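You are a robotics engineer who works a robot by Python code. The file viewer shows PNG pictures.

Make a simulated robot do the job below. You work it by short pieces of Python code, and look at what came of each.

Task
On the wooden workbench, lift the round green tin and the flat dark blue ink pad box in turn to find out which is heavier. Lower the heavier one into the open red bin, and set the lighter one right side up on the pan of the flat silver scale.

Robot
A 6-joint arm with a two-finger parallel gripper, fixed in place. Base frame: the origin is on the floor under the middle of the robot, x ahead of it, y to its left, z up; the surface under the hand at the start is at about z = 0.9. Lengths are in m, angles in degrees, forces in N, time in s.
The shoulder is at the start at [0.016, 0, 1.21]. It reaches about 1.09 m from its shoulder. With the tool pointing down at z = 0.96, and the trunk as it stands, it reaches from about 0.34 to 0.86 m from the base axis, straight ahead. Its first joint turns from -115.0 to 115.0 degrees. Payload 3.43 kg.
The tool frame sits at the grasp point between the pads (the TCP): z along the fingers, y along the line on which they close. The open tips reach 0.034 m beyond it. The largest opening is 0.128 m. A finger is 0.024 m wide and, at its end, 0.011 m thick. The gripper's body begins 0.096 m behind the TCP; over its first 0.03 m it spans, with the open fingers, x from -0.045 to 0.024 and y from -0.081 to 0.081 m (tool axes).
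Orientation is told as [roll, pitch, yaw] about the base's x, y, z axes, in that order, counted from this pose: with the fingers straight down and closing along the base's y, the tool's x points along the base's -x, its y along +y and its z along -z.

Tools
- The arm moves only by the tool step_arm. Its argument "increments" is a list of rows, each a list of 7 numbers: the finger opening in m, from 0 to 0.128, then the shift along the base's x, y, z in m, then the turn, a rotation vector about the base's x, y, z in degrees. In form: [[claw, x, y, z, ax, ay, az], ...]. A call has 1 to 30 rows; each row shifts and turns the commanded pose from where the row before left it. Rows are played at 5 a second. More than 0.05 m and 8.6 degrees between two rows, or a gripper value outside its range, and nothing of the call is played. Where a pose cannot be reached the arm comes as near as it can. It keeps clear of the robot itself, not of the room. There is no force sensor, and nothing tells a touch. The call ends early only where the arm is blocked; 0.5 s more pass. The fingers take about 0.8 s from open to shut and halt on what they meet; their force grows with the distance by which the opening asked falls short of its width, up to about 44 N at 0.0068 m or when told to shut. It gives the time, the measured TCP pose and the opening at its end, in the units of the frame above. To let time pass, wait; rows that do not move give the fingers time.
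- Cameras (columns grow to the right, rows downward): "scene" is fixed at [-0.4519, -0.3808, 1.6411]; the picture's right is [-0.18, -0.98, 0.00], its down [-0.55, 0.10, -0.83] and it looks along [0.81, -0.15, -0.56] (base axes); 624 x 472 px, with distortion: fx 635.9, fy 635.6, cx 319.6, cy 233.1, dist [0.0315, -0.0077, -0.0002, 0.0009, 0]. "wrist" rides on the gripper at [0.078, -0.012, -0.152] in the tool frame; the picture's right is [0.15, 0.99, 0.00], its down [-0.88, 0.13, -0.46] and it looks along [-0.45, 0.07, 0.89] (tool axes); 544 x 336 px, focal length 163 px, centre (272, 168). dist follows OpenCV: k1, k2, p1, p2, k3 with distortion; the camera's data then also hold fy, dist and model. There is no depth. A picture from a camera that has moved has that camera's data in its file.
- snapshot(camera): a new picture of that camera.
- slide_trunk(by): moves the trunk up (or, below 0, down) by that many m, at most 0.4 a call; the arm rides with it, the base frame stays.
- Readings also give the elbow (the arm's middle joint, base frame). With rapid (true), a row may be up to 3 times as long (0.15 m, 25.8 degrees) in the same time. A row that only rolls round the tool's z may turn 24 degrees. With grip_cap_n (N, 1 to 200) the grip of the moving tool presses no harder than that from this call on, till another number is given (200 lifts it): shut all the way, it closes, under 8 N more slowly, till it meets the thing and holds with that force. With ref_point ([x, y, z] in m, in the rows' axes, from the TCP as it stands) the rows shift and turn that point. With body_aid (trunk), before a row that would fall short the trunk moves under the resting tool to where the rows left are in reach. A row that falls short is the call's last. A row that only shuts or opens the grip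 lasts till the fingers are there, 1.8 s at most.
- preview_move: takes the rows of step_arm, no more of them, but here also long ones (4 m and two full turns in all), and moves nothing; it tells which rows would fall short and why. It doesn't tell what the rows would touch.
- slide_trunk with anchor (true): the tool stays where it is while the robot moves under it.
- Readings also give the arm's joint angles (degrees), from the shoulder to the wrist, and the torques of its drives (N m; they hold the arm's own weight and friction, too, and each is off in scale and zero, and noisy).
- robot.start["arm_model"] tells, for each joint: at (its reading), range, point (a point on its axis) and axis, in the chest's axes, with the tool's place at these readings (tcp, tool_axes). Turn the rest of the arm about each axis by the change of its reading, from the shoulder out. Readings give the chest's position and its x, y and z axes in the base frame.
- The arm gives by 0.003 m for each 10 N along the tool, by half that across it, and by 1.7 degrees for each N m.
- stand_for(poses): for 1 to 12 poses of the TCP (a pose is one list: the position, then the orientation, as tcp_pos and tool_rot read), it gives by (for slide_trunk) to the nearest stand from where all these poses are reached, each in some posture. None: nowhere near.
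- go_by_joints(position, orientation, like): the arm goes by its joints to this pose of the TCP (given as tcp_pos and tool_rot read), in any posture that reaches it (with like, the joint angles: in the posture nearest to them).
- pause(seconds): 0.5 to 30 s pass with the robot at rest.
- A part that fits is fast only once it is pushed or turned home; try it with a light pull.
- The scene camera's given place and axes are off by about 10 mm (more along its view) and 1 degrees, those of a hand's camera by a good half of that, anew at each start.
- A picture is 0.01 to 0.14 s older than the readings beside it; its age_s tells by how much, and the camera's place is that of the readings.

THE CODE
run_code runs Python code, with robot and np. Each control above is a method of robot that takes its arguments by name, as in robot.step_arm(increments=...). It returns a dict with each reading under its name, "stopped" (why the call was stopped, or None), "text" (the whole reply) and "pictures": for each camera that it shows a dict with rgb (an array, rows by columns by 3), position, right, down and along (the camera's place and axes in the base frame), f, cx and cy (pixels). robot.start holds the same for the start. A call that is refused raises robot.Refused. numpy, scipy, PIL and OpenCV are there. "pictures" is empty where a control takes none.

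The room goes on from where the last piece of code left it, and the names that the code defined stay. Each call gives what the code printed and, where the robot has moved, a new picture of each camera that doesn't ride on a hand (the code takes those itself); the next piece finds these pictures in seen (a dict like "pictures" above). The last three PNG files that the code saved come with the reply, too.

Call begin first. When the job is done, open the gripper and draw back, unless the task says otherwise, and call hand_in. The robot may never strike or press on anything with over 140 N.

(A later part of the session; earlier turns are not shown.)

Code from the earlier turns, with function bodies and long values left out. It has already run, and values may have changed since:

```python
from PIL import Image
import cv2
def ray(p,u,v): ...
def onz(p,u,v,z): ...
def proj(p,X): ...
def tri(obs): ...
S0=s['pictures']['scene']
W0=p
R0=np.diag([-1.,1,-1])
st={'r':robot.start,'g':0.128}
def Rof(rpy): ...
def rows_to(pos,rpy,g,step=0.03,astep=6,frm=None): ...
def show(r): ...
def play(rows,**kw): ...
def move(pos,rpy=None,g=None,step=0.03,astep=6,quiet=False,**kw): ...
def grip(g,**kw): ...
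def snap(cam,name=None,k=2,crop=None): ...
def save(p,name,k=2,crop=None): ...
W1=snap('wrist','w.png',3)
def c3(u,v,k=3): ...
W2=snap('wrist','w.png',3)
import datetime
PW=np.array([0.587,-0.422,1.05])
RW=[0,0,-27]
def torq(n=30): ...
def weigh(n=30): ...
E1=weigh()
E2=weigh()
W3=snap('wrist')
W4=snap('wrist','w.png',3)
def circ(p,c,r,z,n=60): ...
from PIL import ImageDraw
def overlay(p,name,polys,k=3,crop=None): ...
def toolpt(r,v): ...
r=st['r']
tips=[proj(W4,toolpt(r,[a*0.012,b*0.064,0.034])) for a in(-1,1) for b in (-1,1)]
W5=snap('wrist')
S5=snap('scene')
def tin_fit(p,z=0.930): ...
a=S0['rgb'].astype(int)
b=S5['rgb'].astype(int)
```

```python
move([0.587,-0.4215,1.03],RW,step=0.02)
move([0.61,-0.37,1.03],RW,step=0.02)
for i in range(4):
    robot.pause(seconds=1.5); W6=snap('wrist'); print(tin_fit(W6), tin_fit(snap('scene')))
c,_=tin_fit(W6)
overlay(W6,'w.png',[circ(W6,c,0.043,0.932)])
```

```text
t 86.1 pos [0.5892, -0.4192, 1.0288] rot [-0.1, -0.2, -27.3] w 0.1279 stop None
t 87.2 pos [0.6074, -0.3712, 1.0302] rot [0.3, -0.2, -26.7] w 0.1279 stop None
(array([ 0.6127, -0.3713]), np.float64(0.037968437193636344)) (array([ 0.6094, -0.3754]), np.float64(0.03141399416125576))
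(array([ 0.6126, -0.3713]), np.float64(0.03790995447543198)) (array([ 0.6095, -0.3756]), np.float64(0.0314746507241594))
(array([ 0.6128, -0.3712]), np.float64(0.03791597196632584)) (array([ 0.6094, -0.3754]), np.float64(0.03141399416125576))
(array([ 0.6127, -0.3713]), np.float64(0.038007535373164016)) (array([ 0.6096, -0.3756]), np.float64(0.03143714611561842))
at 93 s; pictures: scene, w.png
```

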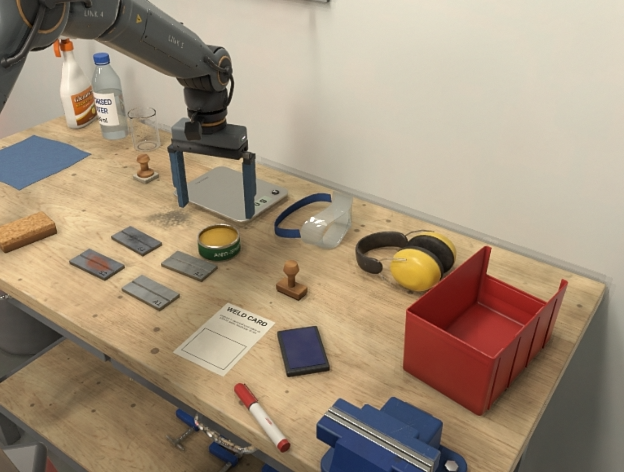

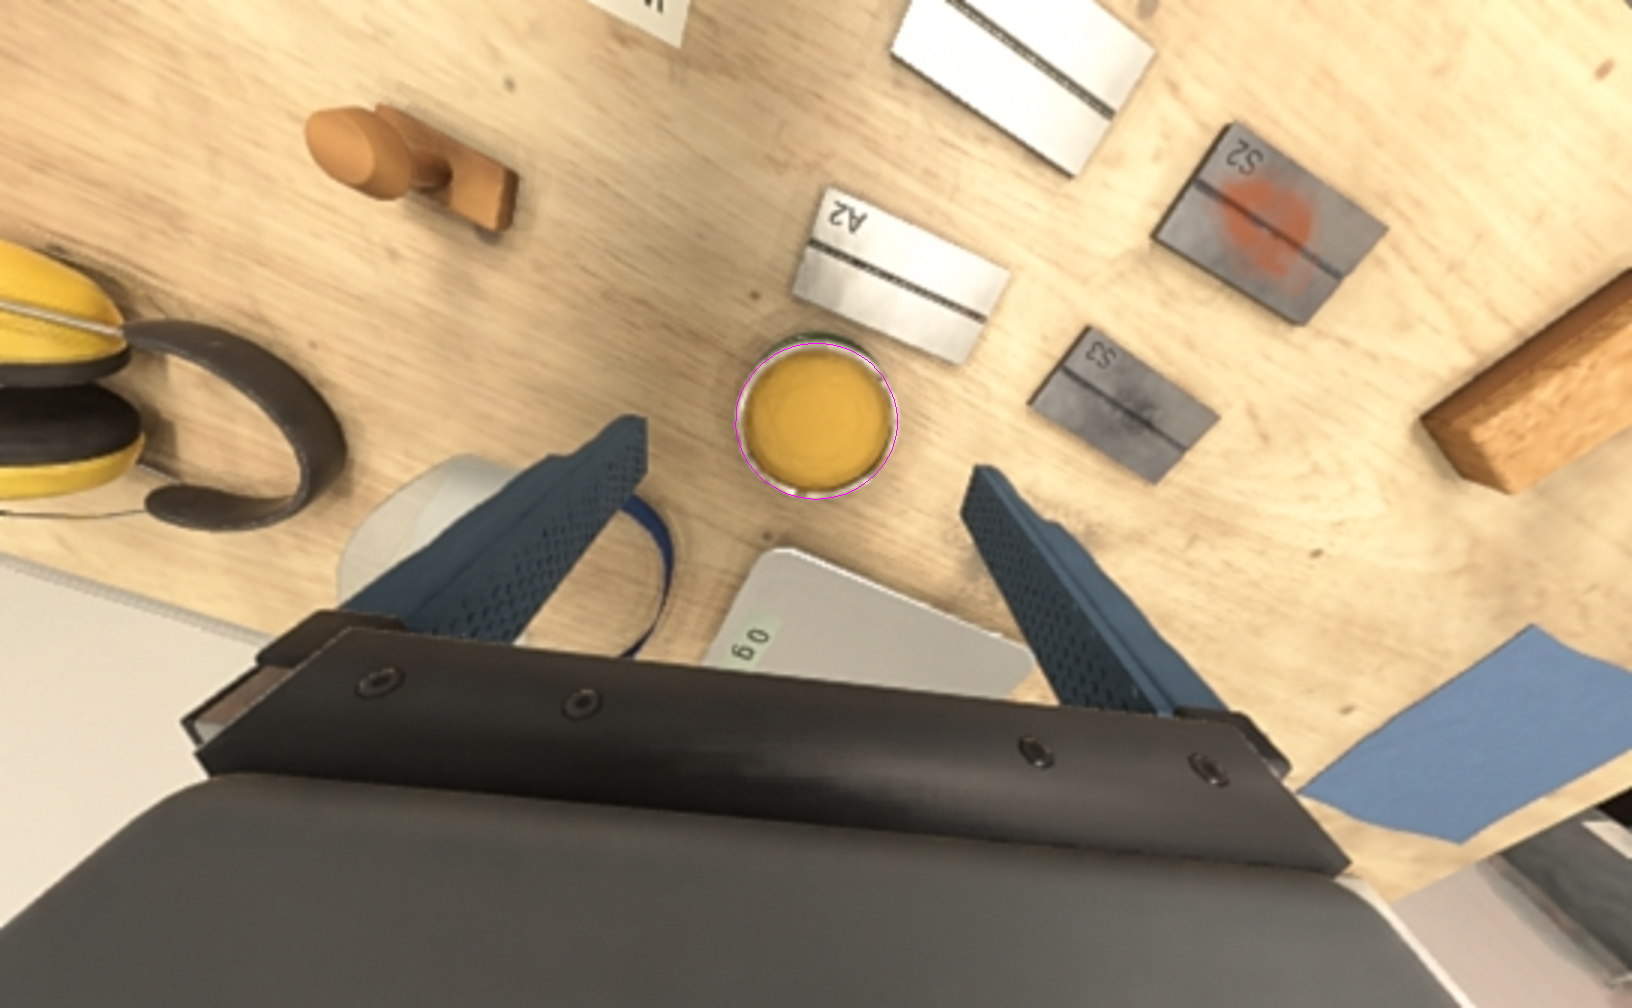

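```python
move([0.611,-0.372,0.985],RW,step=0.015)
robot.pause(seconds=1.5)
W=snap('wrist'); c,rad=tin_fit(W); print(c,rad)
if np.linalg.norm(c-[0.612,-0.372])<0.006:
    move([0.611,-0.372,0.943],RW,step=0.008)
W=snap('wrist','w.png',3); print(tin_fit(W))
snap('scene','s.png',5,(140,140,340,300))
print(st['r']['joint torques'])
```

```text
t 94.4 pos [0.6127, -0.3729, 0.9847] rot [0.3, 0.5, -26.8] w 0.1279 stop None
[ 0.6123 -0.3708] 0.03770939693740676
t 97.6 pos [0.6113, -0.3711, 0.9437] rot [-0.2, -0.3, -27.2] w 0.1279 stop None
(array([ 0.6112, -0.3703]), np.float64(0.03723185552773594))
[-0.41, -37.97, 0.66, -8.28, -0.09, -0.07, 0.07]
at 98 s; pictures: scene, w.png, s.png
```

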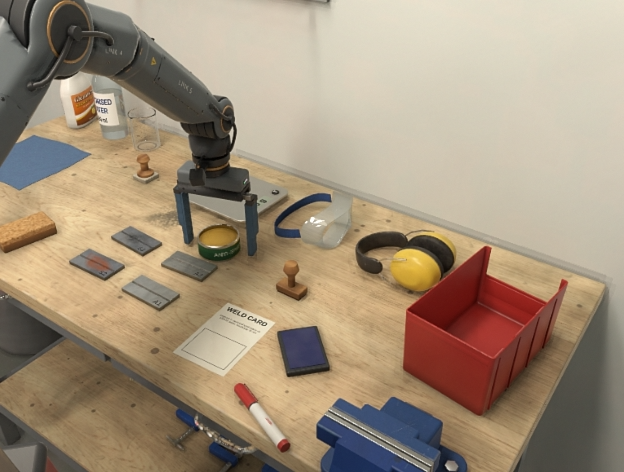

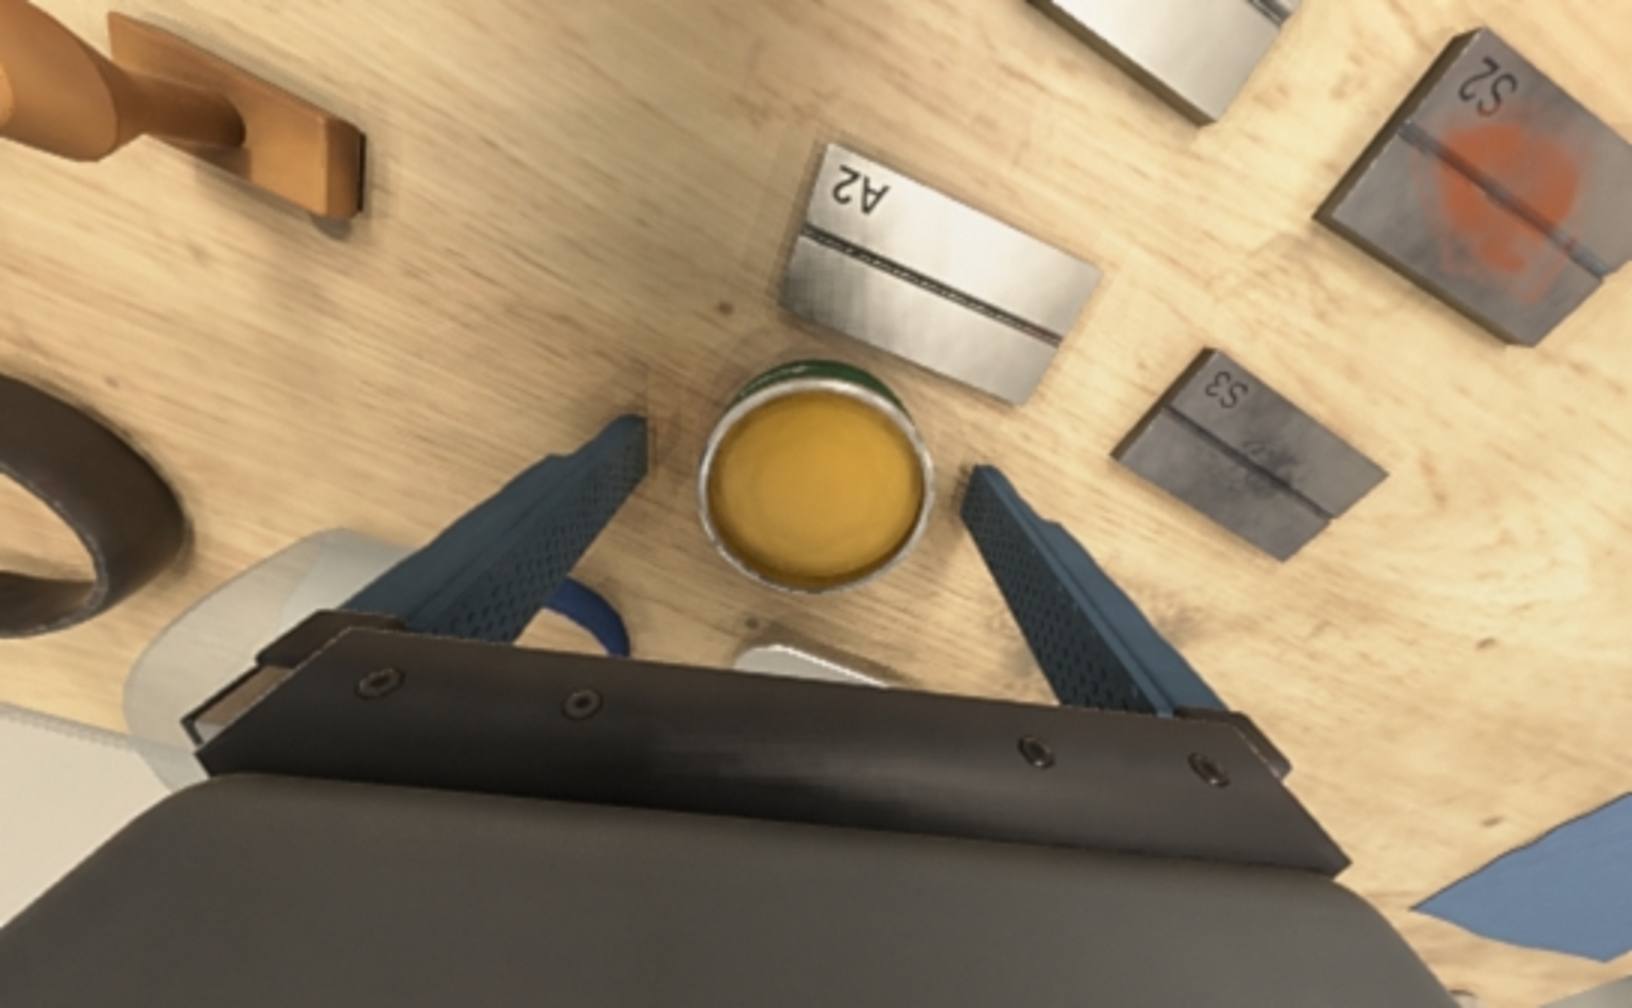

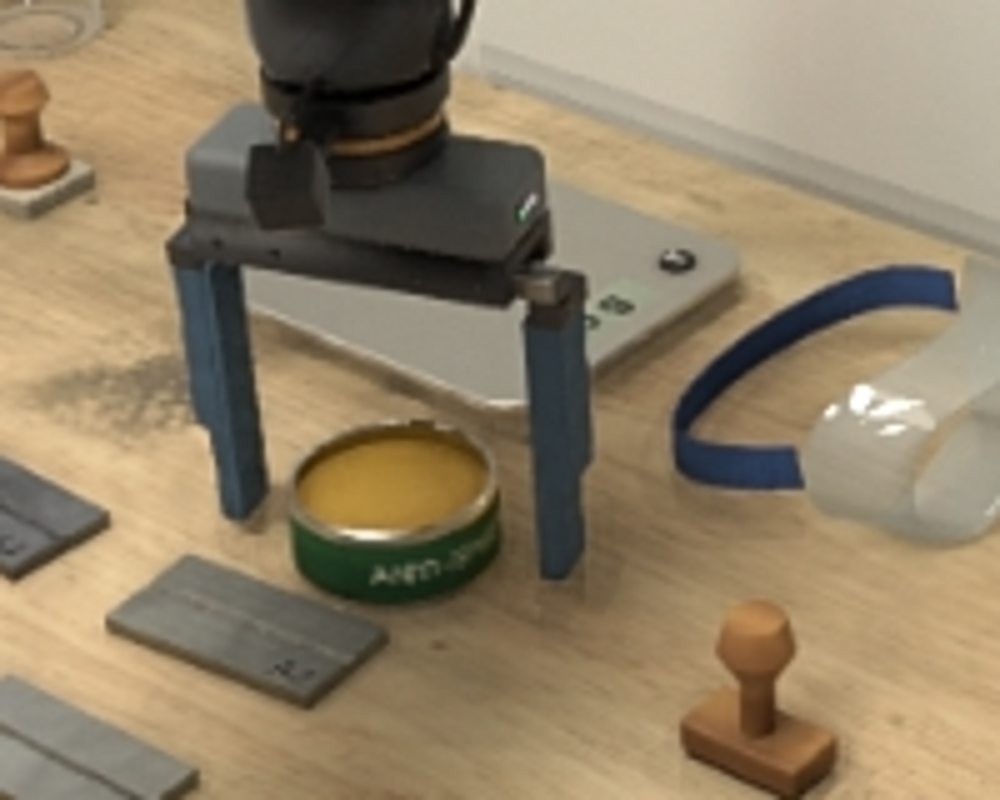

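```python
r=grip(0.0,grip_cap_n=20)
robot.pause(seconds=0.5)
zg_tin=st['r']['tcp_pos'][2]
move([0.611,-0.372,0.99],RW,step=0.01)
W=snap('wrist','w.png',3)
snap('scene','s.png',5,(140,140,340,300))
```

```text
t 100.4 pos [0.6117, -0.3708, 0.9432] rot [-0.4, -0.3, -27.2] w 0.0836 stop None
t 102.2 pos [0.6105, -0.3733, 0.9897] rot [-0.1, 0.1, -27.1] w 0.0835 stop None
at 102 s; pictures: scene, w.png, s.png
```

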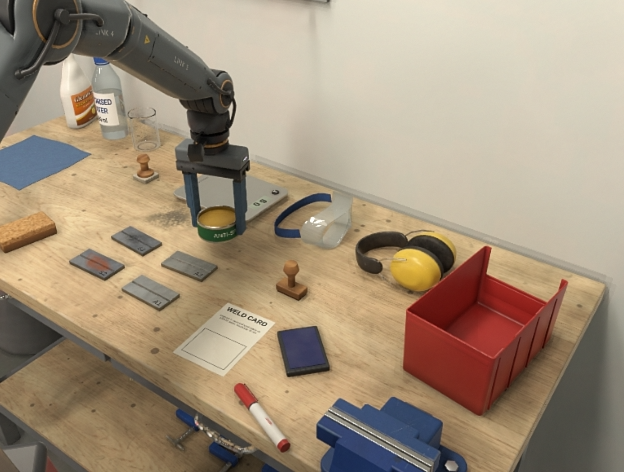

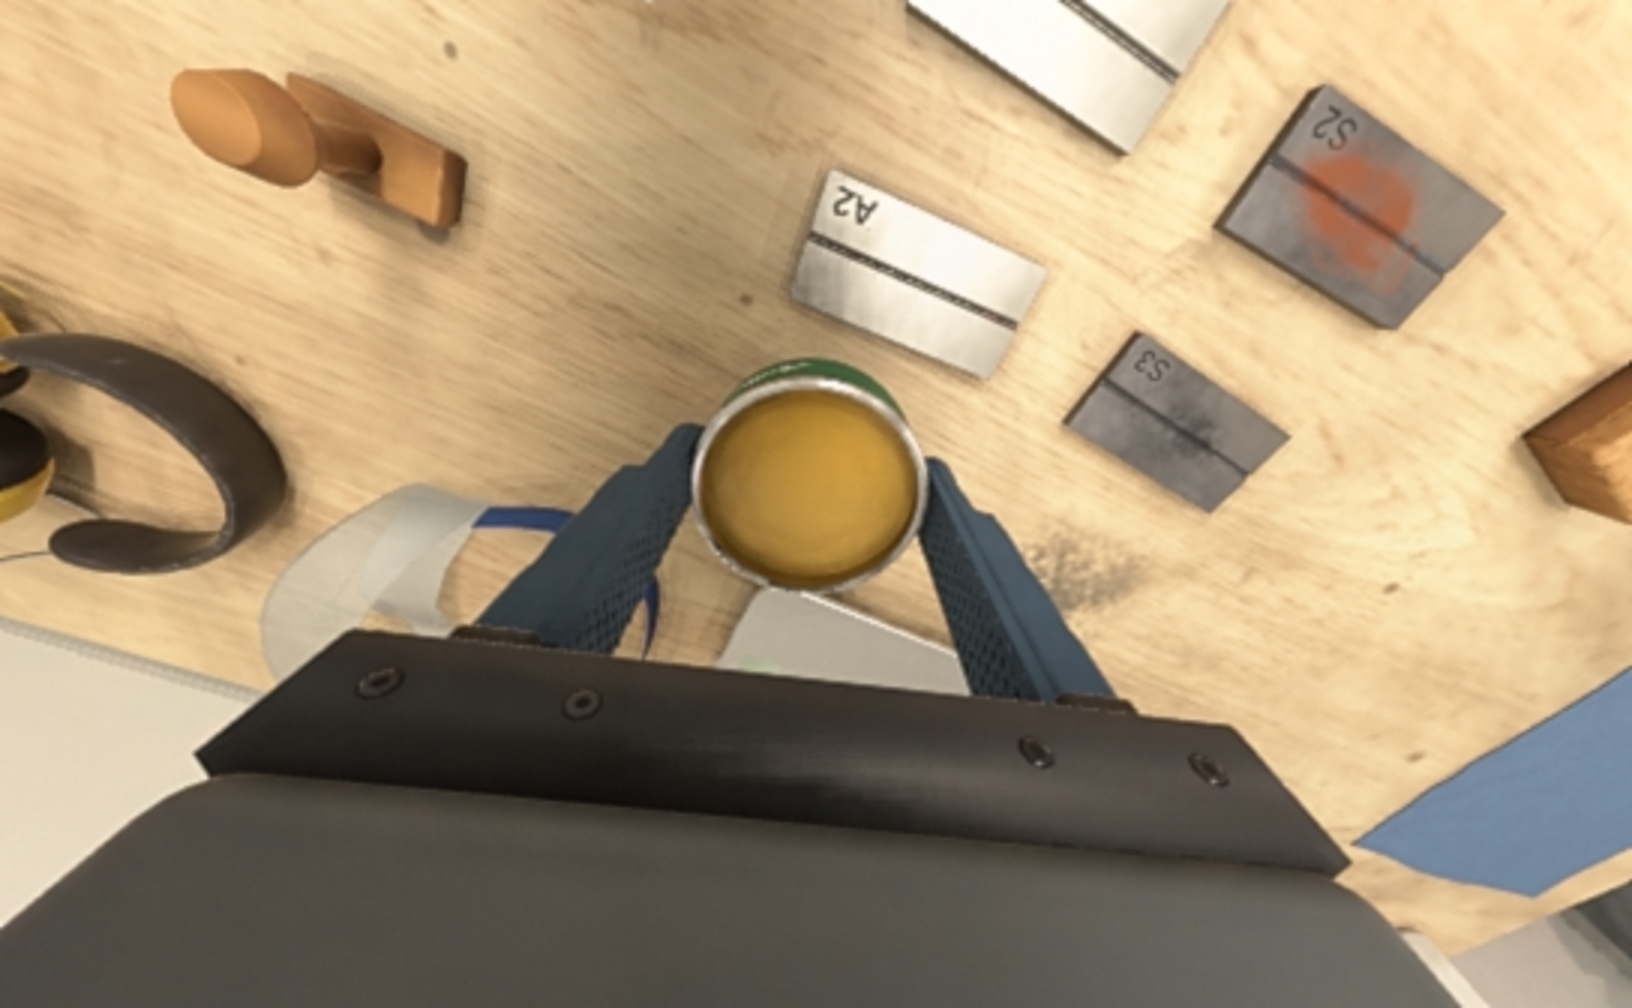

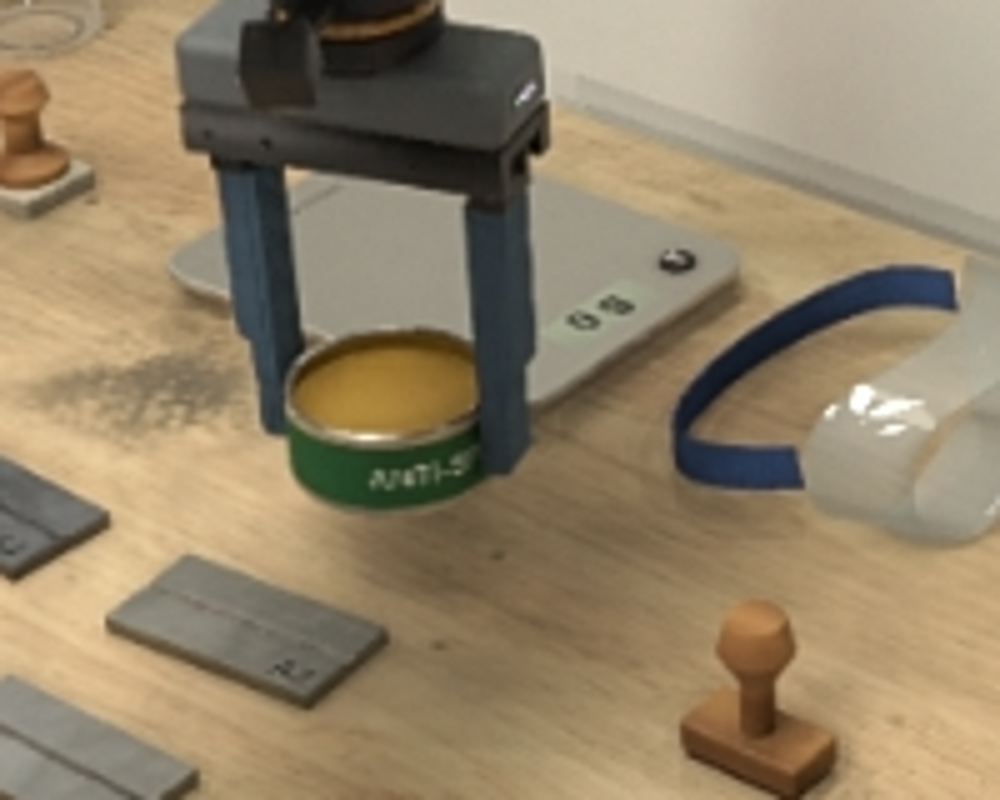

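```python
T1=weigh(); T2=weigh()
E=np.vstack([E1,E2]).mean(0); T=np.vstack([T1,T2]).mean(0)
print('diff',(T-E).round(3))
Ls=np.hypot(PW[0]-0.017,PW[1]); el=robot.pause(seconds=0.5)['elbow']; Le=np.hypot(PW[0]-el[0],PW[1]-el[1])
print('mass by shoulder',-(T-E)[1]/9.81/Ls,'by elbow',-(T-E)[3]/9.81/Le)
show(st['r'])
```

```text
-0.04 [  0.092 -37.942   0.665  -9.998  -0.088   0.146   0.053] [0.22 0.25 0.22 0.21 0.03 0.04 0.03] [36.6, 44.8, 0.0, 75.4, 0.1, 59.6, -9.7] [0.5865, -0.4215, 1.051] [0.0171, -0.0002, 1.2092]
0.04 [  0.102 -37.839   0.652  -9.973  -0.071   0.143   0.05 ] [0.18 0.3  0.17 0.23 0.04 0.04 0.03] [36.6, 45.0, 0.0, 75.6, 0.1, 59.4, -9.7] [0.5865, -0.4235, 1.0497] [0.0171, -0.0002, 1.2092]
-0.04 [  0.082 -38.081   0.592 -10.046  -0.073   0.152   0.058] [0.19 0.2  0.24 0.2  0.03 0.03 0.03] [36.5, 45.3, 0.0, 74.9, 0.1, 59.9, -9.1] [0.5885, -0.4219, 1.0486] [0.0171, -0.0002, 1.2092]
0.04 [  0.083 -37.957   0.629  -9.965  -0.093   0.144   0.039] [0.19 0.2  0.19 0.21 0.04 0.03 0.03] [36.4, 45.0, 0.0, 75.3, -0.4, 59.6, -9.2] [0.5863, -0.4226, 1.0487] [0.0171, -0.0002, 1.2092]
diff [-0.013 -1.538 -0.033 -0.676  0.004 -0.002  0.001]
mass by shoulder 0.22104806164167154 by elbow 0.1800902823150688
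t 177.5 pos [0.5863, -0.4226, 1.0487] rot [-0.3, 0.0, -27.0] w 0.0835 stop None
at 178 s; pictures: scene
```

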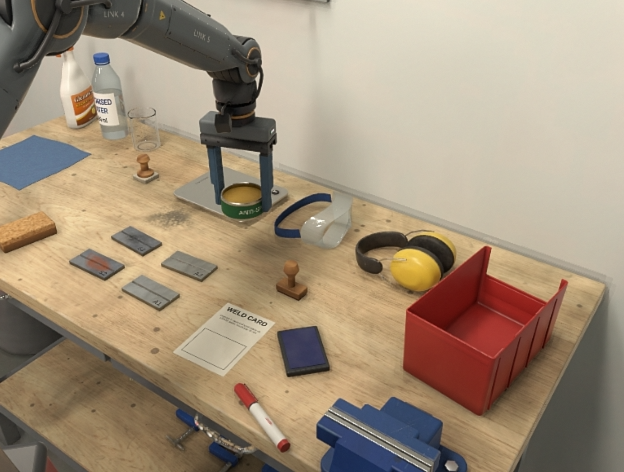

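```python
move([0.587,-0.422,0.96],RW,step=0.015)
move([0.587,-0.422,zg_tin-0.0005],RW,step=0.004)
print(torq(5)[0])
grip(0.095); grip(0.12)
move([0.587,-0.422,1.06],RW,step=0.02)
print(tin_fit(snap('wrist')))
move([0.30,-0.492,1.06],[0,0,0])
P1=snap('wrist','w1.png',3)
move([0.295,-0.492,0.99],[0,0,0],step=0.02)
robot.pause(seconds=2)
P2=snap('wrist','w2.png',3)
```

```text
t 179.6 pos [0.5897, -0.4235, 0.9618] rot [0.2, 0.1, -27.0] w 0.0835 stop None
t 181.0 pos [0.5851, -0.4212, 0.9422] rot [-0.2, 0.0, -27.1] w 0.0835 stop None
[  0.13  -38.874   0.56   -8.728  -0.094   0.202   0.066]
t 184.3 pos [0.5852, -0.4211, 0.9422] rot [-0.2, 0.0, -27.1] w 0.0954 stop None
t 185.1 pos [0.5852, -0.4212, 0.942] rot [-0.2, 0.0, -27.1] w 0.1203 stop None
t 186.8 pos [0.5863, -0.4219, 1.06] rot [0.1, 0.0, -27.0] w 0.1203 stop None
(array([ 0.5858, -0.4228]), np.float64(0.03754166286586471))
t 189.2 pos [0.3015, -0.4912, 1.0583] rot [0.1, -0.4, 0.1] w 0.1203 stop None
t 190.4 pos [0.2933, -0.4925, 0.9914] rot [0.2, 0.3, 0.0] w 0.1203 stop None
at 192 s; pictures: scene, w1.png, w2.png
```

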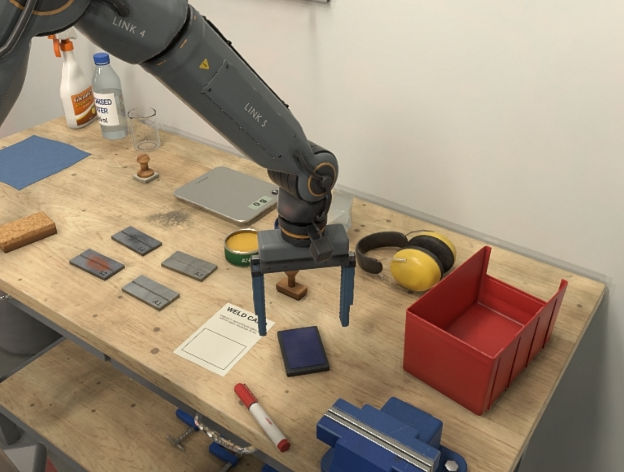

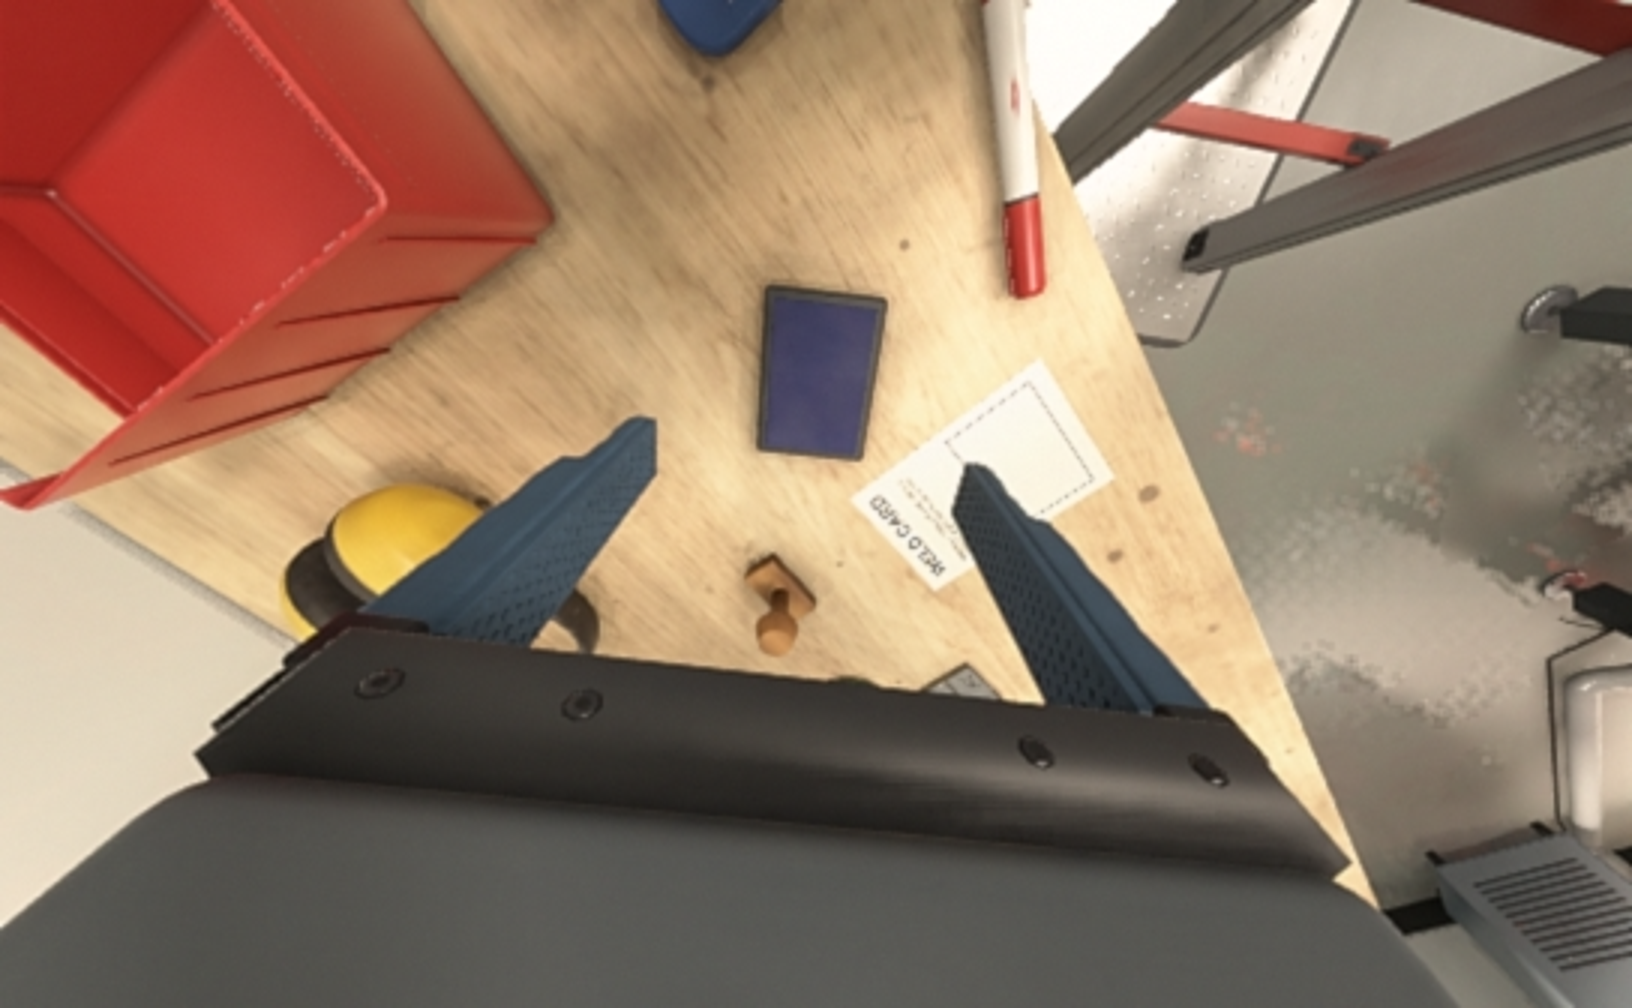

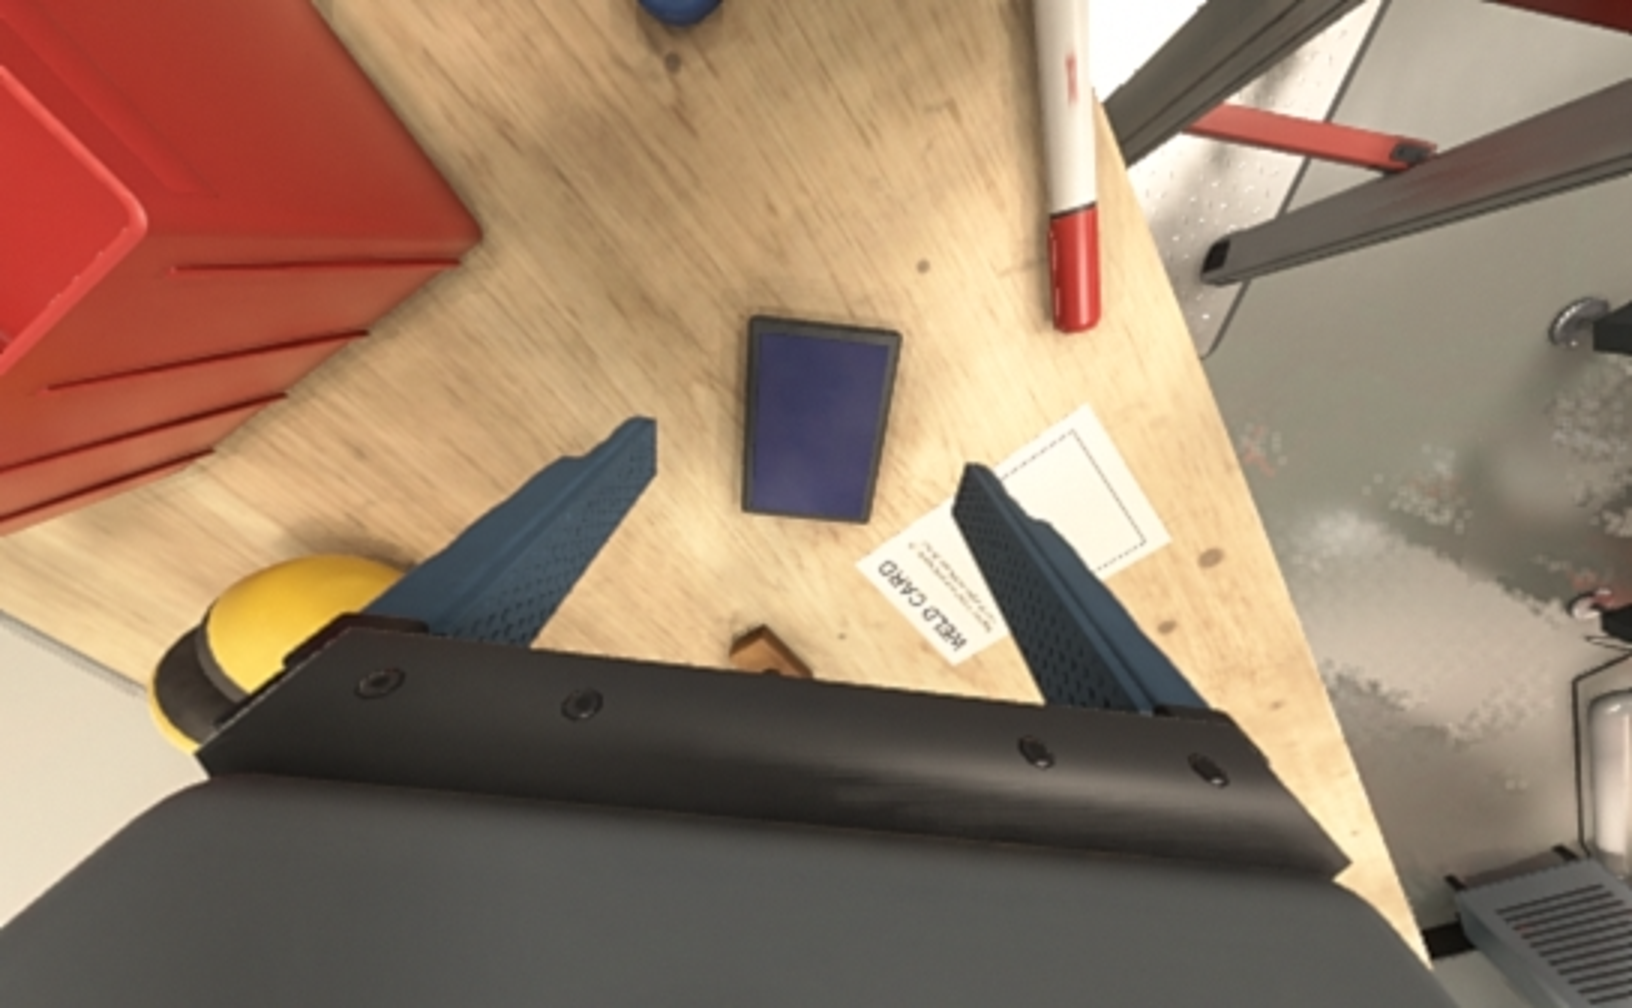

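```python
c2=[(752,320),(901,334),(868,523),(742,511)]; c1=[(767,287),(887,299),(862,460),(757,451)]
c0=[(400,119),(456,125),(456,207),(406,203)]; cs=[(989,1102),(862,1118),(833,994),(951,978)]
for a,b,c,d in zip(c2,c1,c0,cs):
    print(tri([(P2,*c3(*a)),(P1,*c3(*b)),(W0,*c3(*c,2)),(S0,*c3(*d))]), onz(P2,*c3(*a),0.911))
X=np.array([onz(P2,*c3(*a),0.911) for a in c2]); print(X.mean(0))
d=(X[3]-X[0]+X[2]-X[1])/2; print(np.linalg.norm(d),np.degrees(np.arctan2(d[1],d[0])))
d=(X[1]-X[0]+X[2]-X[3])/2; print(np.linalg.norm(d),np.degrees(np.arctan2(d[1],d[0])))
save(S0,'s.png',10,(265,315,345,385))
print('bin top corner',tri([(P2,*c3(145,225)),(P1,*c3(385,203)),(W0,*c3(217,60,2))]))
print('bin bottom corner',tri([(P2,*c3(481,240)),(P1,*c3(554,216)),(W0,*c3(301,89,2))]))
print('table knot',tri([(P2,*c3(922,266)),(P1,*c3(904,244)),(W0,*c3(460,100,2))]))
print('card',tri([(P2,*c3(1088,404)),(P1,*c3(1040,359)),(W0,*c3(532,157,2))]))
```

```text
(array([ 0.2452, -0.5277,  0.9057]), [array([ 0.6, -0.5]), array([-0.2, -0.1]), array([0. , 0.4]), array([ 0.2, -0.2])]) [ 0.2453 -0.5279  0.911 ]
(array([ 0.2414, -0.4588,  0.9094]), [array([0.9, 0. ]), array([-0.1,  0. ]), array([-0.9,  0.2]), array([-0.5,  0.6])]) [ 0.2414 -0.4603  0.911 ]
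(array([ 0.3396, -0.4555,  0.9091]), [array([ 0.4, -0.8]), array([-0.6, -0.6]), array([-0.4,  0.4]), array([-1.1, -0.5])]) [ 0.3401 -0.4562  0.911 ]
(array([ 0.345 , -0.5249,  0.9047]), [array([ 0.3, -0.5]), array([-0.4, -0.6]), array([0.1, 0.4]), array([-0.3, -0.6])]) [ 0.3426 -0.5248  0.911 ]
[ 0.2923 -0.4923  0.911 ]
0.09808889959899521 2.089783997196265
0.06820164362482165 92.70434418755866
bin top corner (array([ 0.2305, -0.6386,  1.0295]), [array([ 1. , -0.1]), array([0.3, 0.9]), array([-0.4, -0.5])])
bin bottom corner (array([ 0.2297, -0.6439,  0.9081]), [array([ 0.6, -0.6]), array([-0.5,  1.6]), array([ 0. , -0.7])])
table knot (array([ 0.2126, -0.4546,  0.8994]), [array([0.5, 0.1]), array([-0.4, -0. ]), array([ 0., -0.])])
card (array([ 0.2615, -0.3571,  0.9016]), [array([0.1, 0. ]), array([-0.2,  0. ]), array([ 0., -0.])])
at 192 s; pictures: s.png
```

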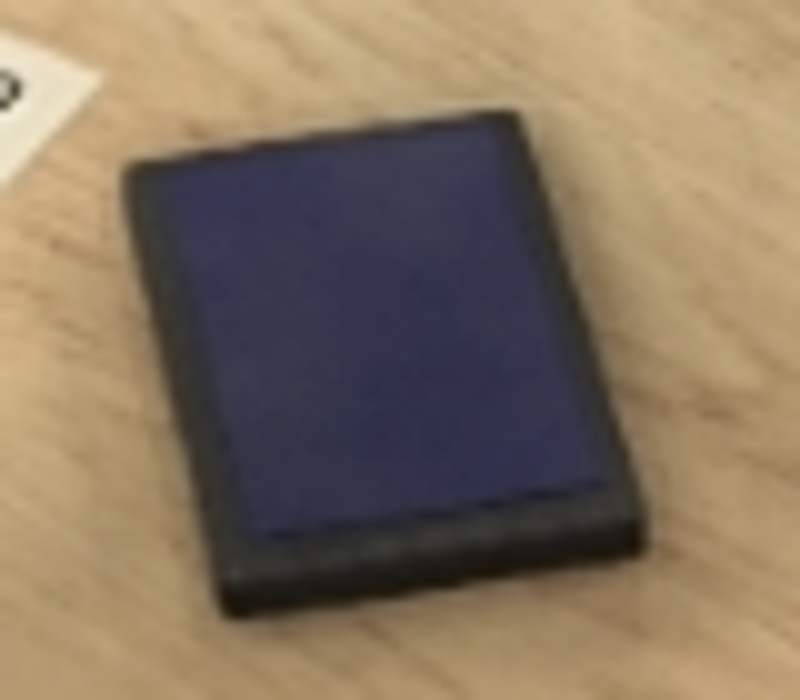

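```python
RP=[0,0,2.4]
move([0.2925,-0.4925,0.96],RP,g=0.10,step=0.01)
print(torq(6)[0])
move([0.2925,-0.4925,0.944],RP,step=0.004)
print(torq(6)[0])
move([0.2925,-0.4925,0.9375],RP,step=0.002)
print(torq(6)[0]); show(st['r'])
W=snap('wrist','w.png',3)
snap('scene','s.png',7,(240,270,370,390))
```

```text
t 193.6 pos [0.2939, -0.4928, 0.9609] rot [-0.2, -0.1, 2.2] w 0.1013 stop None
[  0.04   -29.5383   0.6883  -6.8767  -0.0967   0.1417   0.0633]
t 197.9 pos [0.2918, -0.4917, 0.9441] rot [-0.1, 0.0, 2.7] w 0.1004 stop None
[ -0.0517 -30.1667   0.6217  -6.515   -0.095    0.1133   0.06  ]
t 202.0 pos [0.2924, -0.4928, 0.9387] rot [-0.1, 0.0, 2.1] w 0.1004 stop None
[  0.2483 -30.1817   0.6867  -6.43    -0.0917   0.1217   0.0417]
t 205.0 pos [0.2924, -0.4926, 0.9387] rot [-0.1, 0.1, 2.2] w 0.1004 stop None
at 205 s; pictures: scene, w.png, s.png
```

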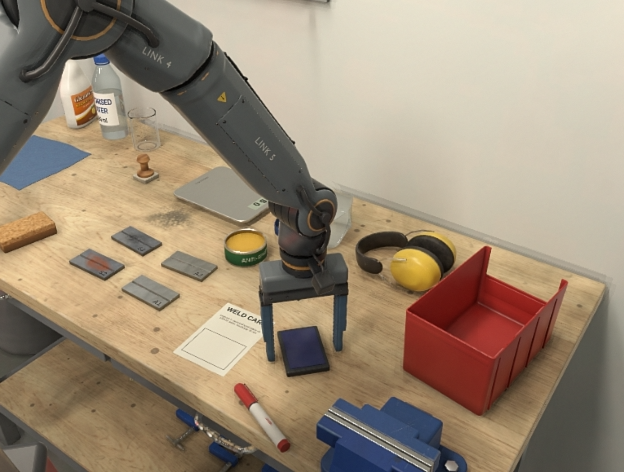

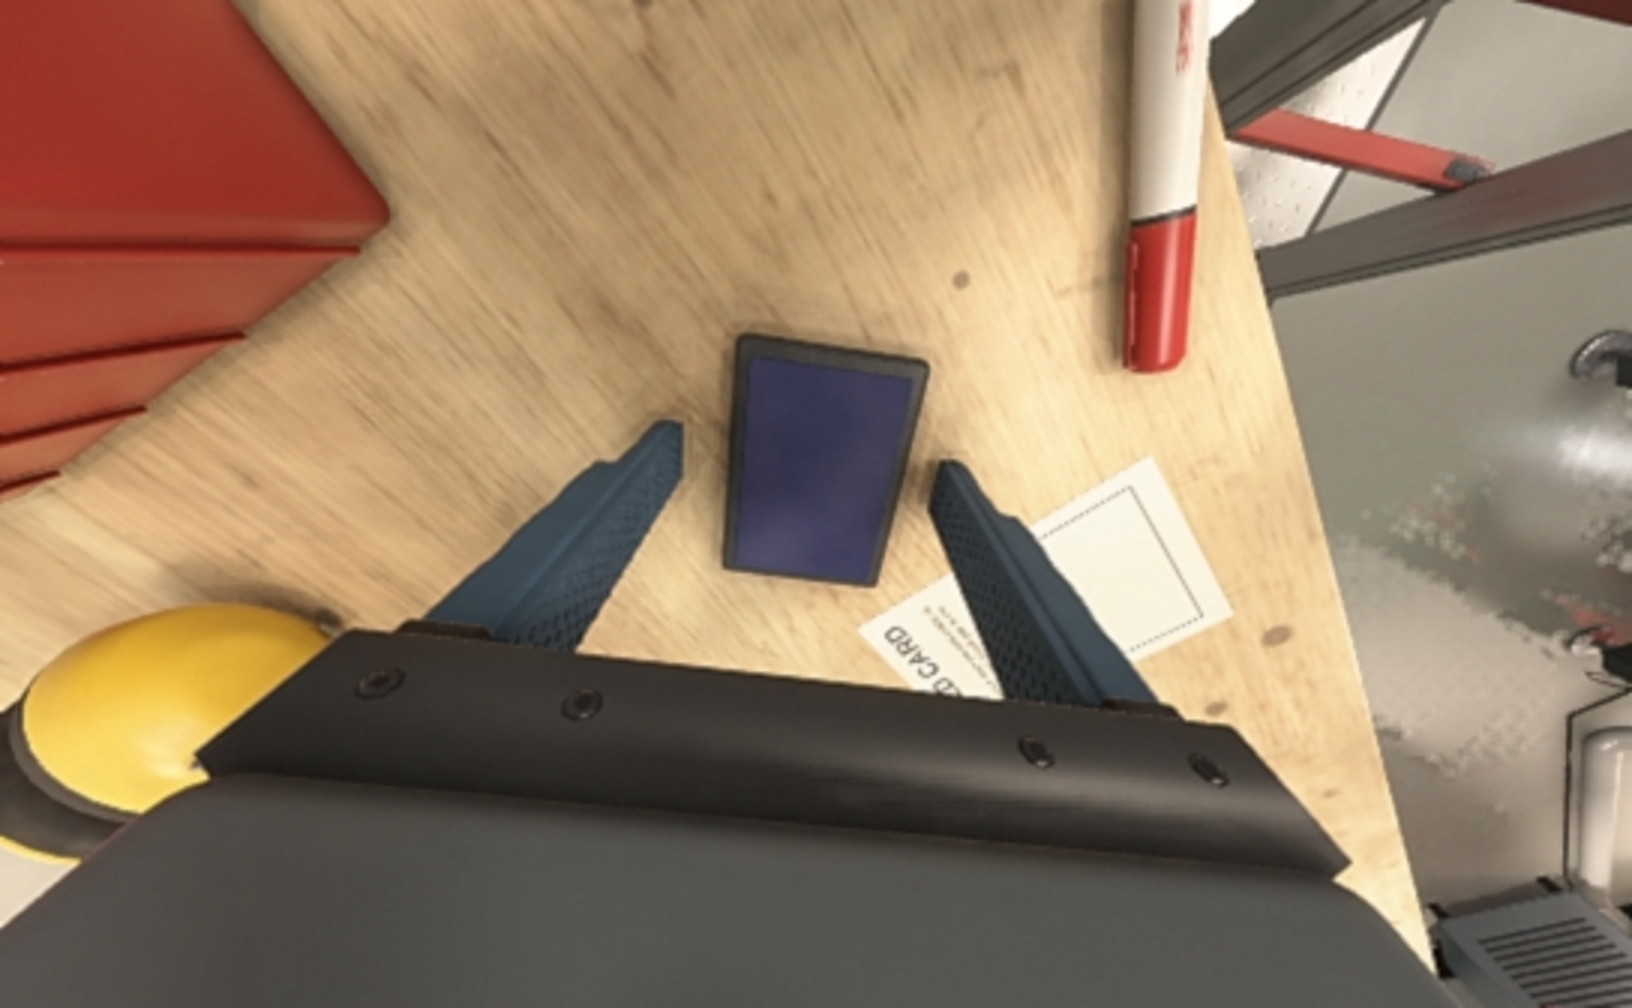

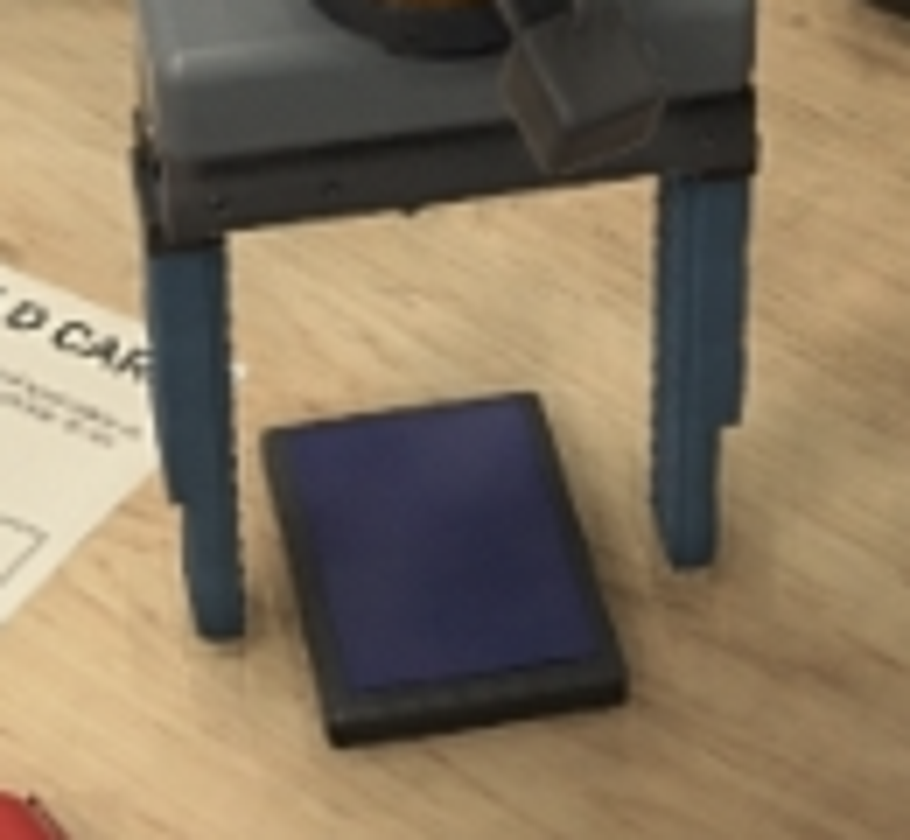

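```python
move([0.2925,-0.490,0.9365],RP,step=0.002)
print(torq(6)[0])
grip(0.0,grip_cap_n=20)
print(torq(4)[0])
pg=list(st['r']['tcp_pos']); print(pg)
move([0.2925,-0.490,0.98],RP,step=0.008)
W=snap('wrist','w.png',3)
snap('scene','s.png',7,(240,270,370,390))
```

```text
t 205.8 pos [0.293, -0.4896, 0.9361] rot [-0.2, 0.0, 2.6] w 0.1004 stop None
[  0.02   -30.4033   0.72    -6.5783  -0.0717   0.1333   0.0533]
t 211.2 pos [0.2928, -0.4892, 0.9353] rot [-0.2, 0.0, 2.6] w 0.0694 stop None
[  0.2175 -30.2925   0.6225  -6.51    -0.1275   0.1775   0.0425]
[0.2928, -0.4893, 0.9353]
t 214.9 pos [0.2916, -0.4918, 0.9796] rot [0.5, -0.1, 2.2] w 0.0694 stop None
at 215 s; pictures: scene, w.png, s.png
```

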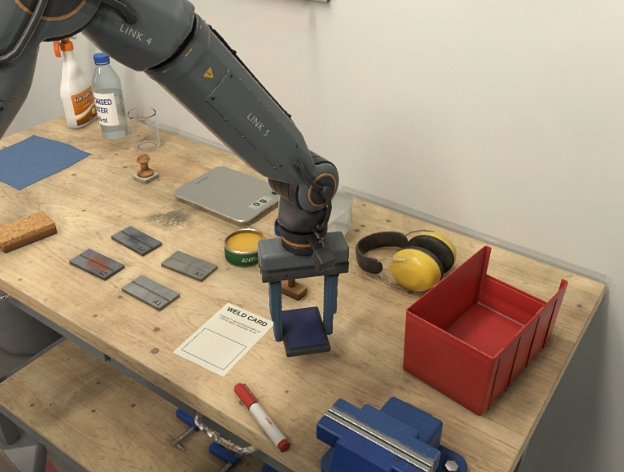

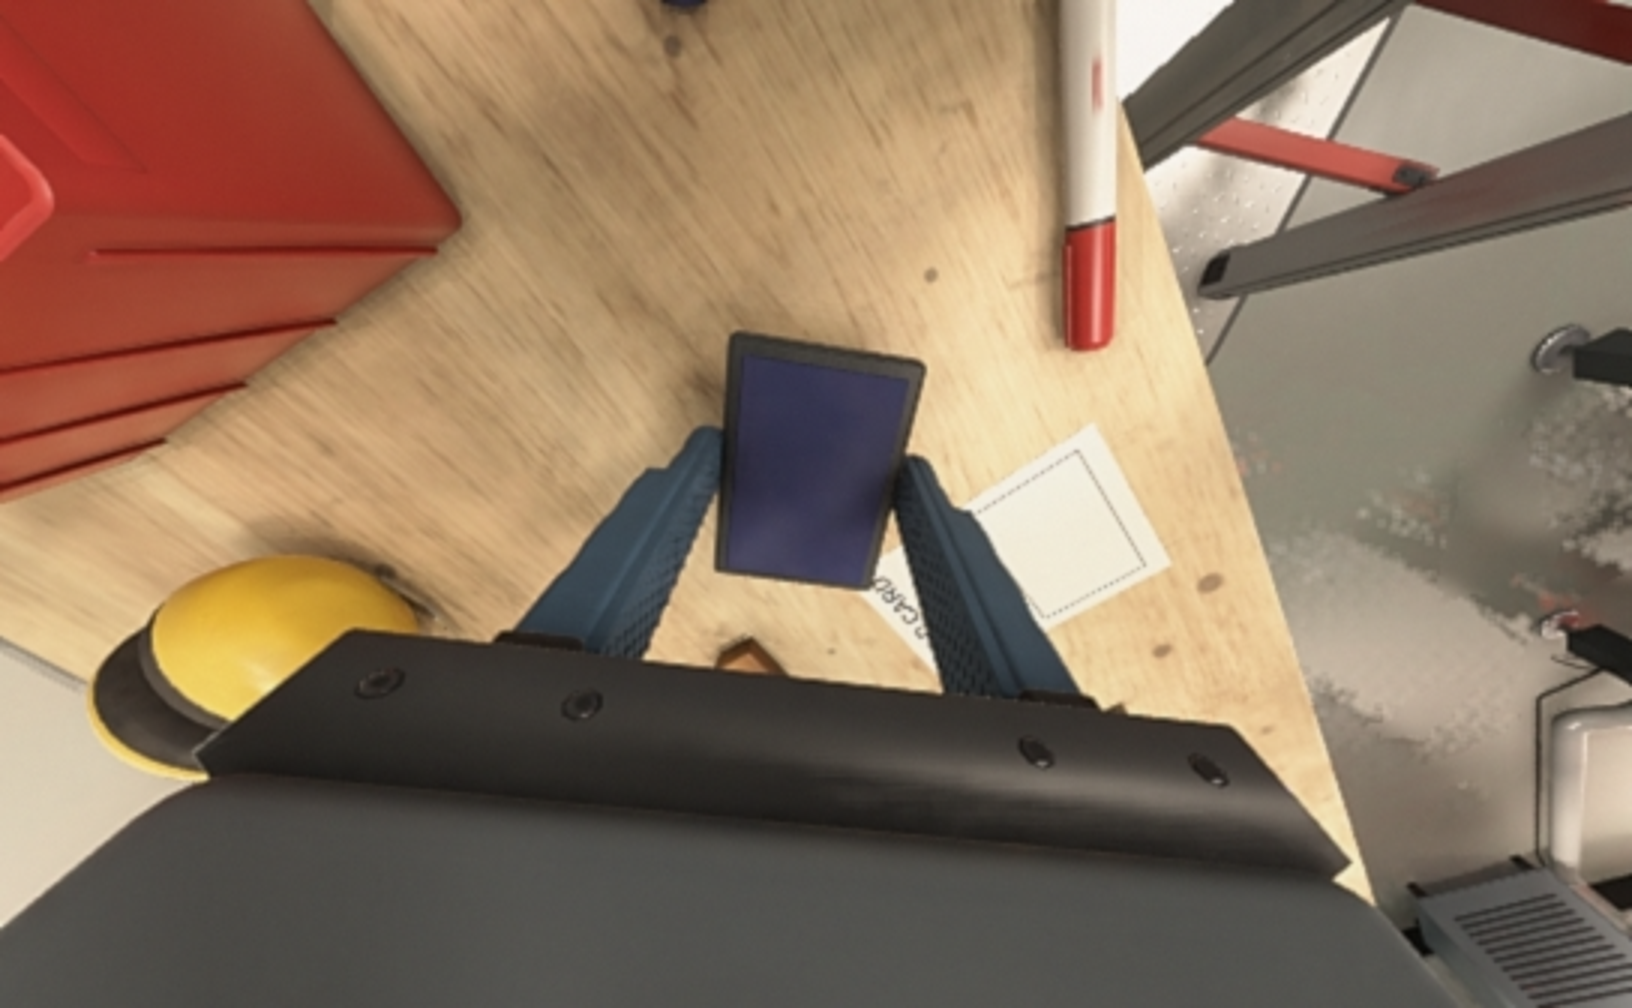

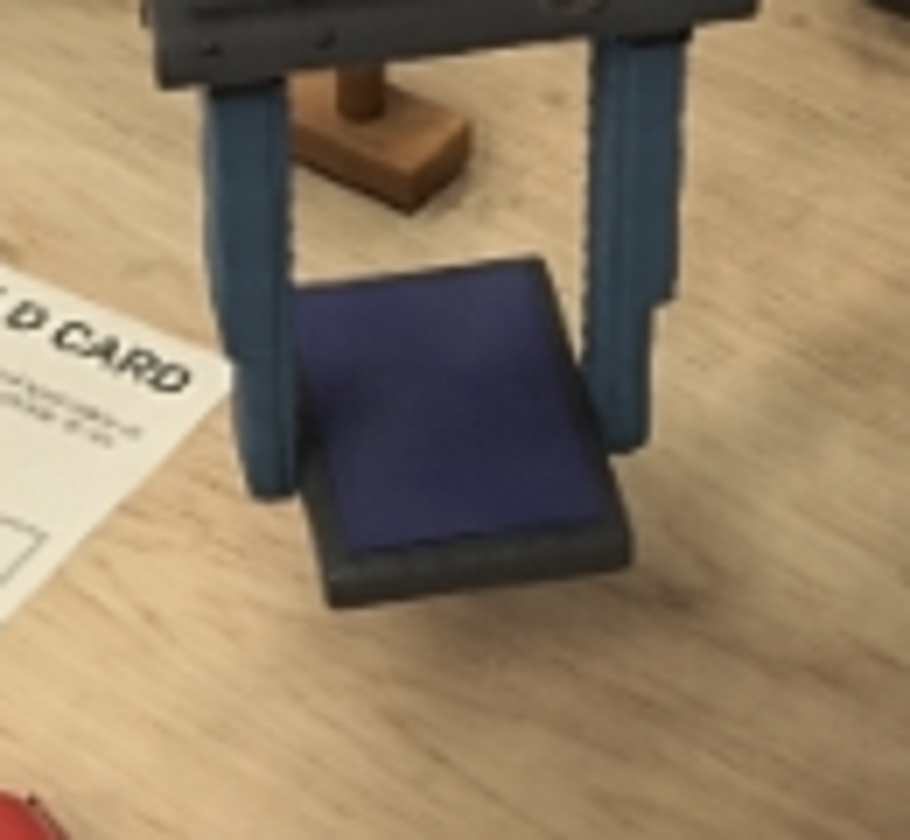

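```python
move([0.2925,-0.490,1.07],RP,step=0.02)
move([0.587,-0.422,1.07],RW,step=0.025,astep=4)
Q1=weigh(); Q2=weigh()
Q=np.vstack([Q1,Q2]).mean(0)
print('pad diff',(Q-E).round(3),'tin diff',(T-E).round(3))
print('mass by shoulder',-(Q-E)[1]/9.81/Ls,'by elbow',-(Q-E)[3]/9.81/Le)
show(st['r'])
W=snap('wrist','w.png',3)
```

```text
t 216.3 pos [0.2928, -0.4893, 1.0695] rot [-0.1, 0.0, 2.7] w 0.0694 stop None
t 219.2 pos [0.5877, -0.4216, 1.0702] rot [-0.1, 0.1, -27.0] w 0.0694 stop None
-0.04 [  0.093 -37.097   0.693  -9.67   -0.082   0.138   0.048] [0.21 0.22 0.23 0.19 0.03 0.04 0.03] [36.4, 45.0, 0.0, 75.2, -0.1, 59.7, -9.4] [0.588, -0.4225, 1.0509] [0.0171, -0.0002, 1.2092]
0.04 [  0.153 -37.109   0.666  -9.648  -0.069   0.14    0.048] [0.17 0.23 0.16 0.19 0.03 0.05 0.03] [36.6, 45.1, 0.0, 75.3, 0.4, 59.8, -9.8] [0.5863, -0.4214, 1.0484] [0.0171, -0.0002, 1.2092]
-0.04 [  0.107 -37.145   0.678  -9.543  -0.074   0.149   0.048] [0.24 0.2  0.21 0.17 0.03 0.05 0.02] [36.4, 45.2, 0.0, 75.1, -0.1, 59.6, -9.4] [0.5883, -0.4229, 1.0486] [0.0171, -0.0002, 1.2092]
0.04 [  0.102 -37.025   0.729  -9.647  -0.072   0.131   0.042] [0.22 0.26 0.23 0.2  0.03 0.03 0.03] [36.5, 45.0, 0.0, 75.5, 0.2, 59.1, -9.5] [0.589, -0.4222, 1.0488] [0.0171, -0.0002, 1.2092]
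pad diff [ 0.011 -0.677  0.024 -0.308  0.011 -0.009 -0.003] tin diff [-0.013 -1.538 -0.033 -0.676  0.004 -0.002  0.001]
mass by shoulder 0.09735457301671553 by elbow 0.08192577144488161
t 294.5 pos [0.589, -0.4222, 1.0488] rot [0.1, -0.4, -27.0] w 0.0694 stop None
at 294 s; pictures: scene, w.png
```

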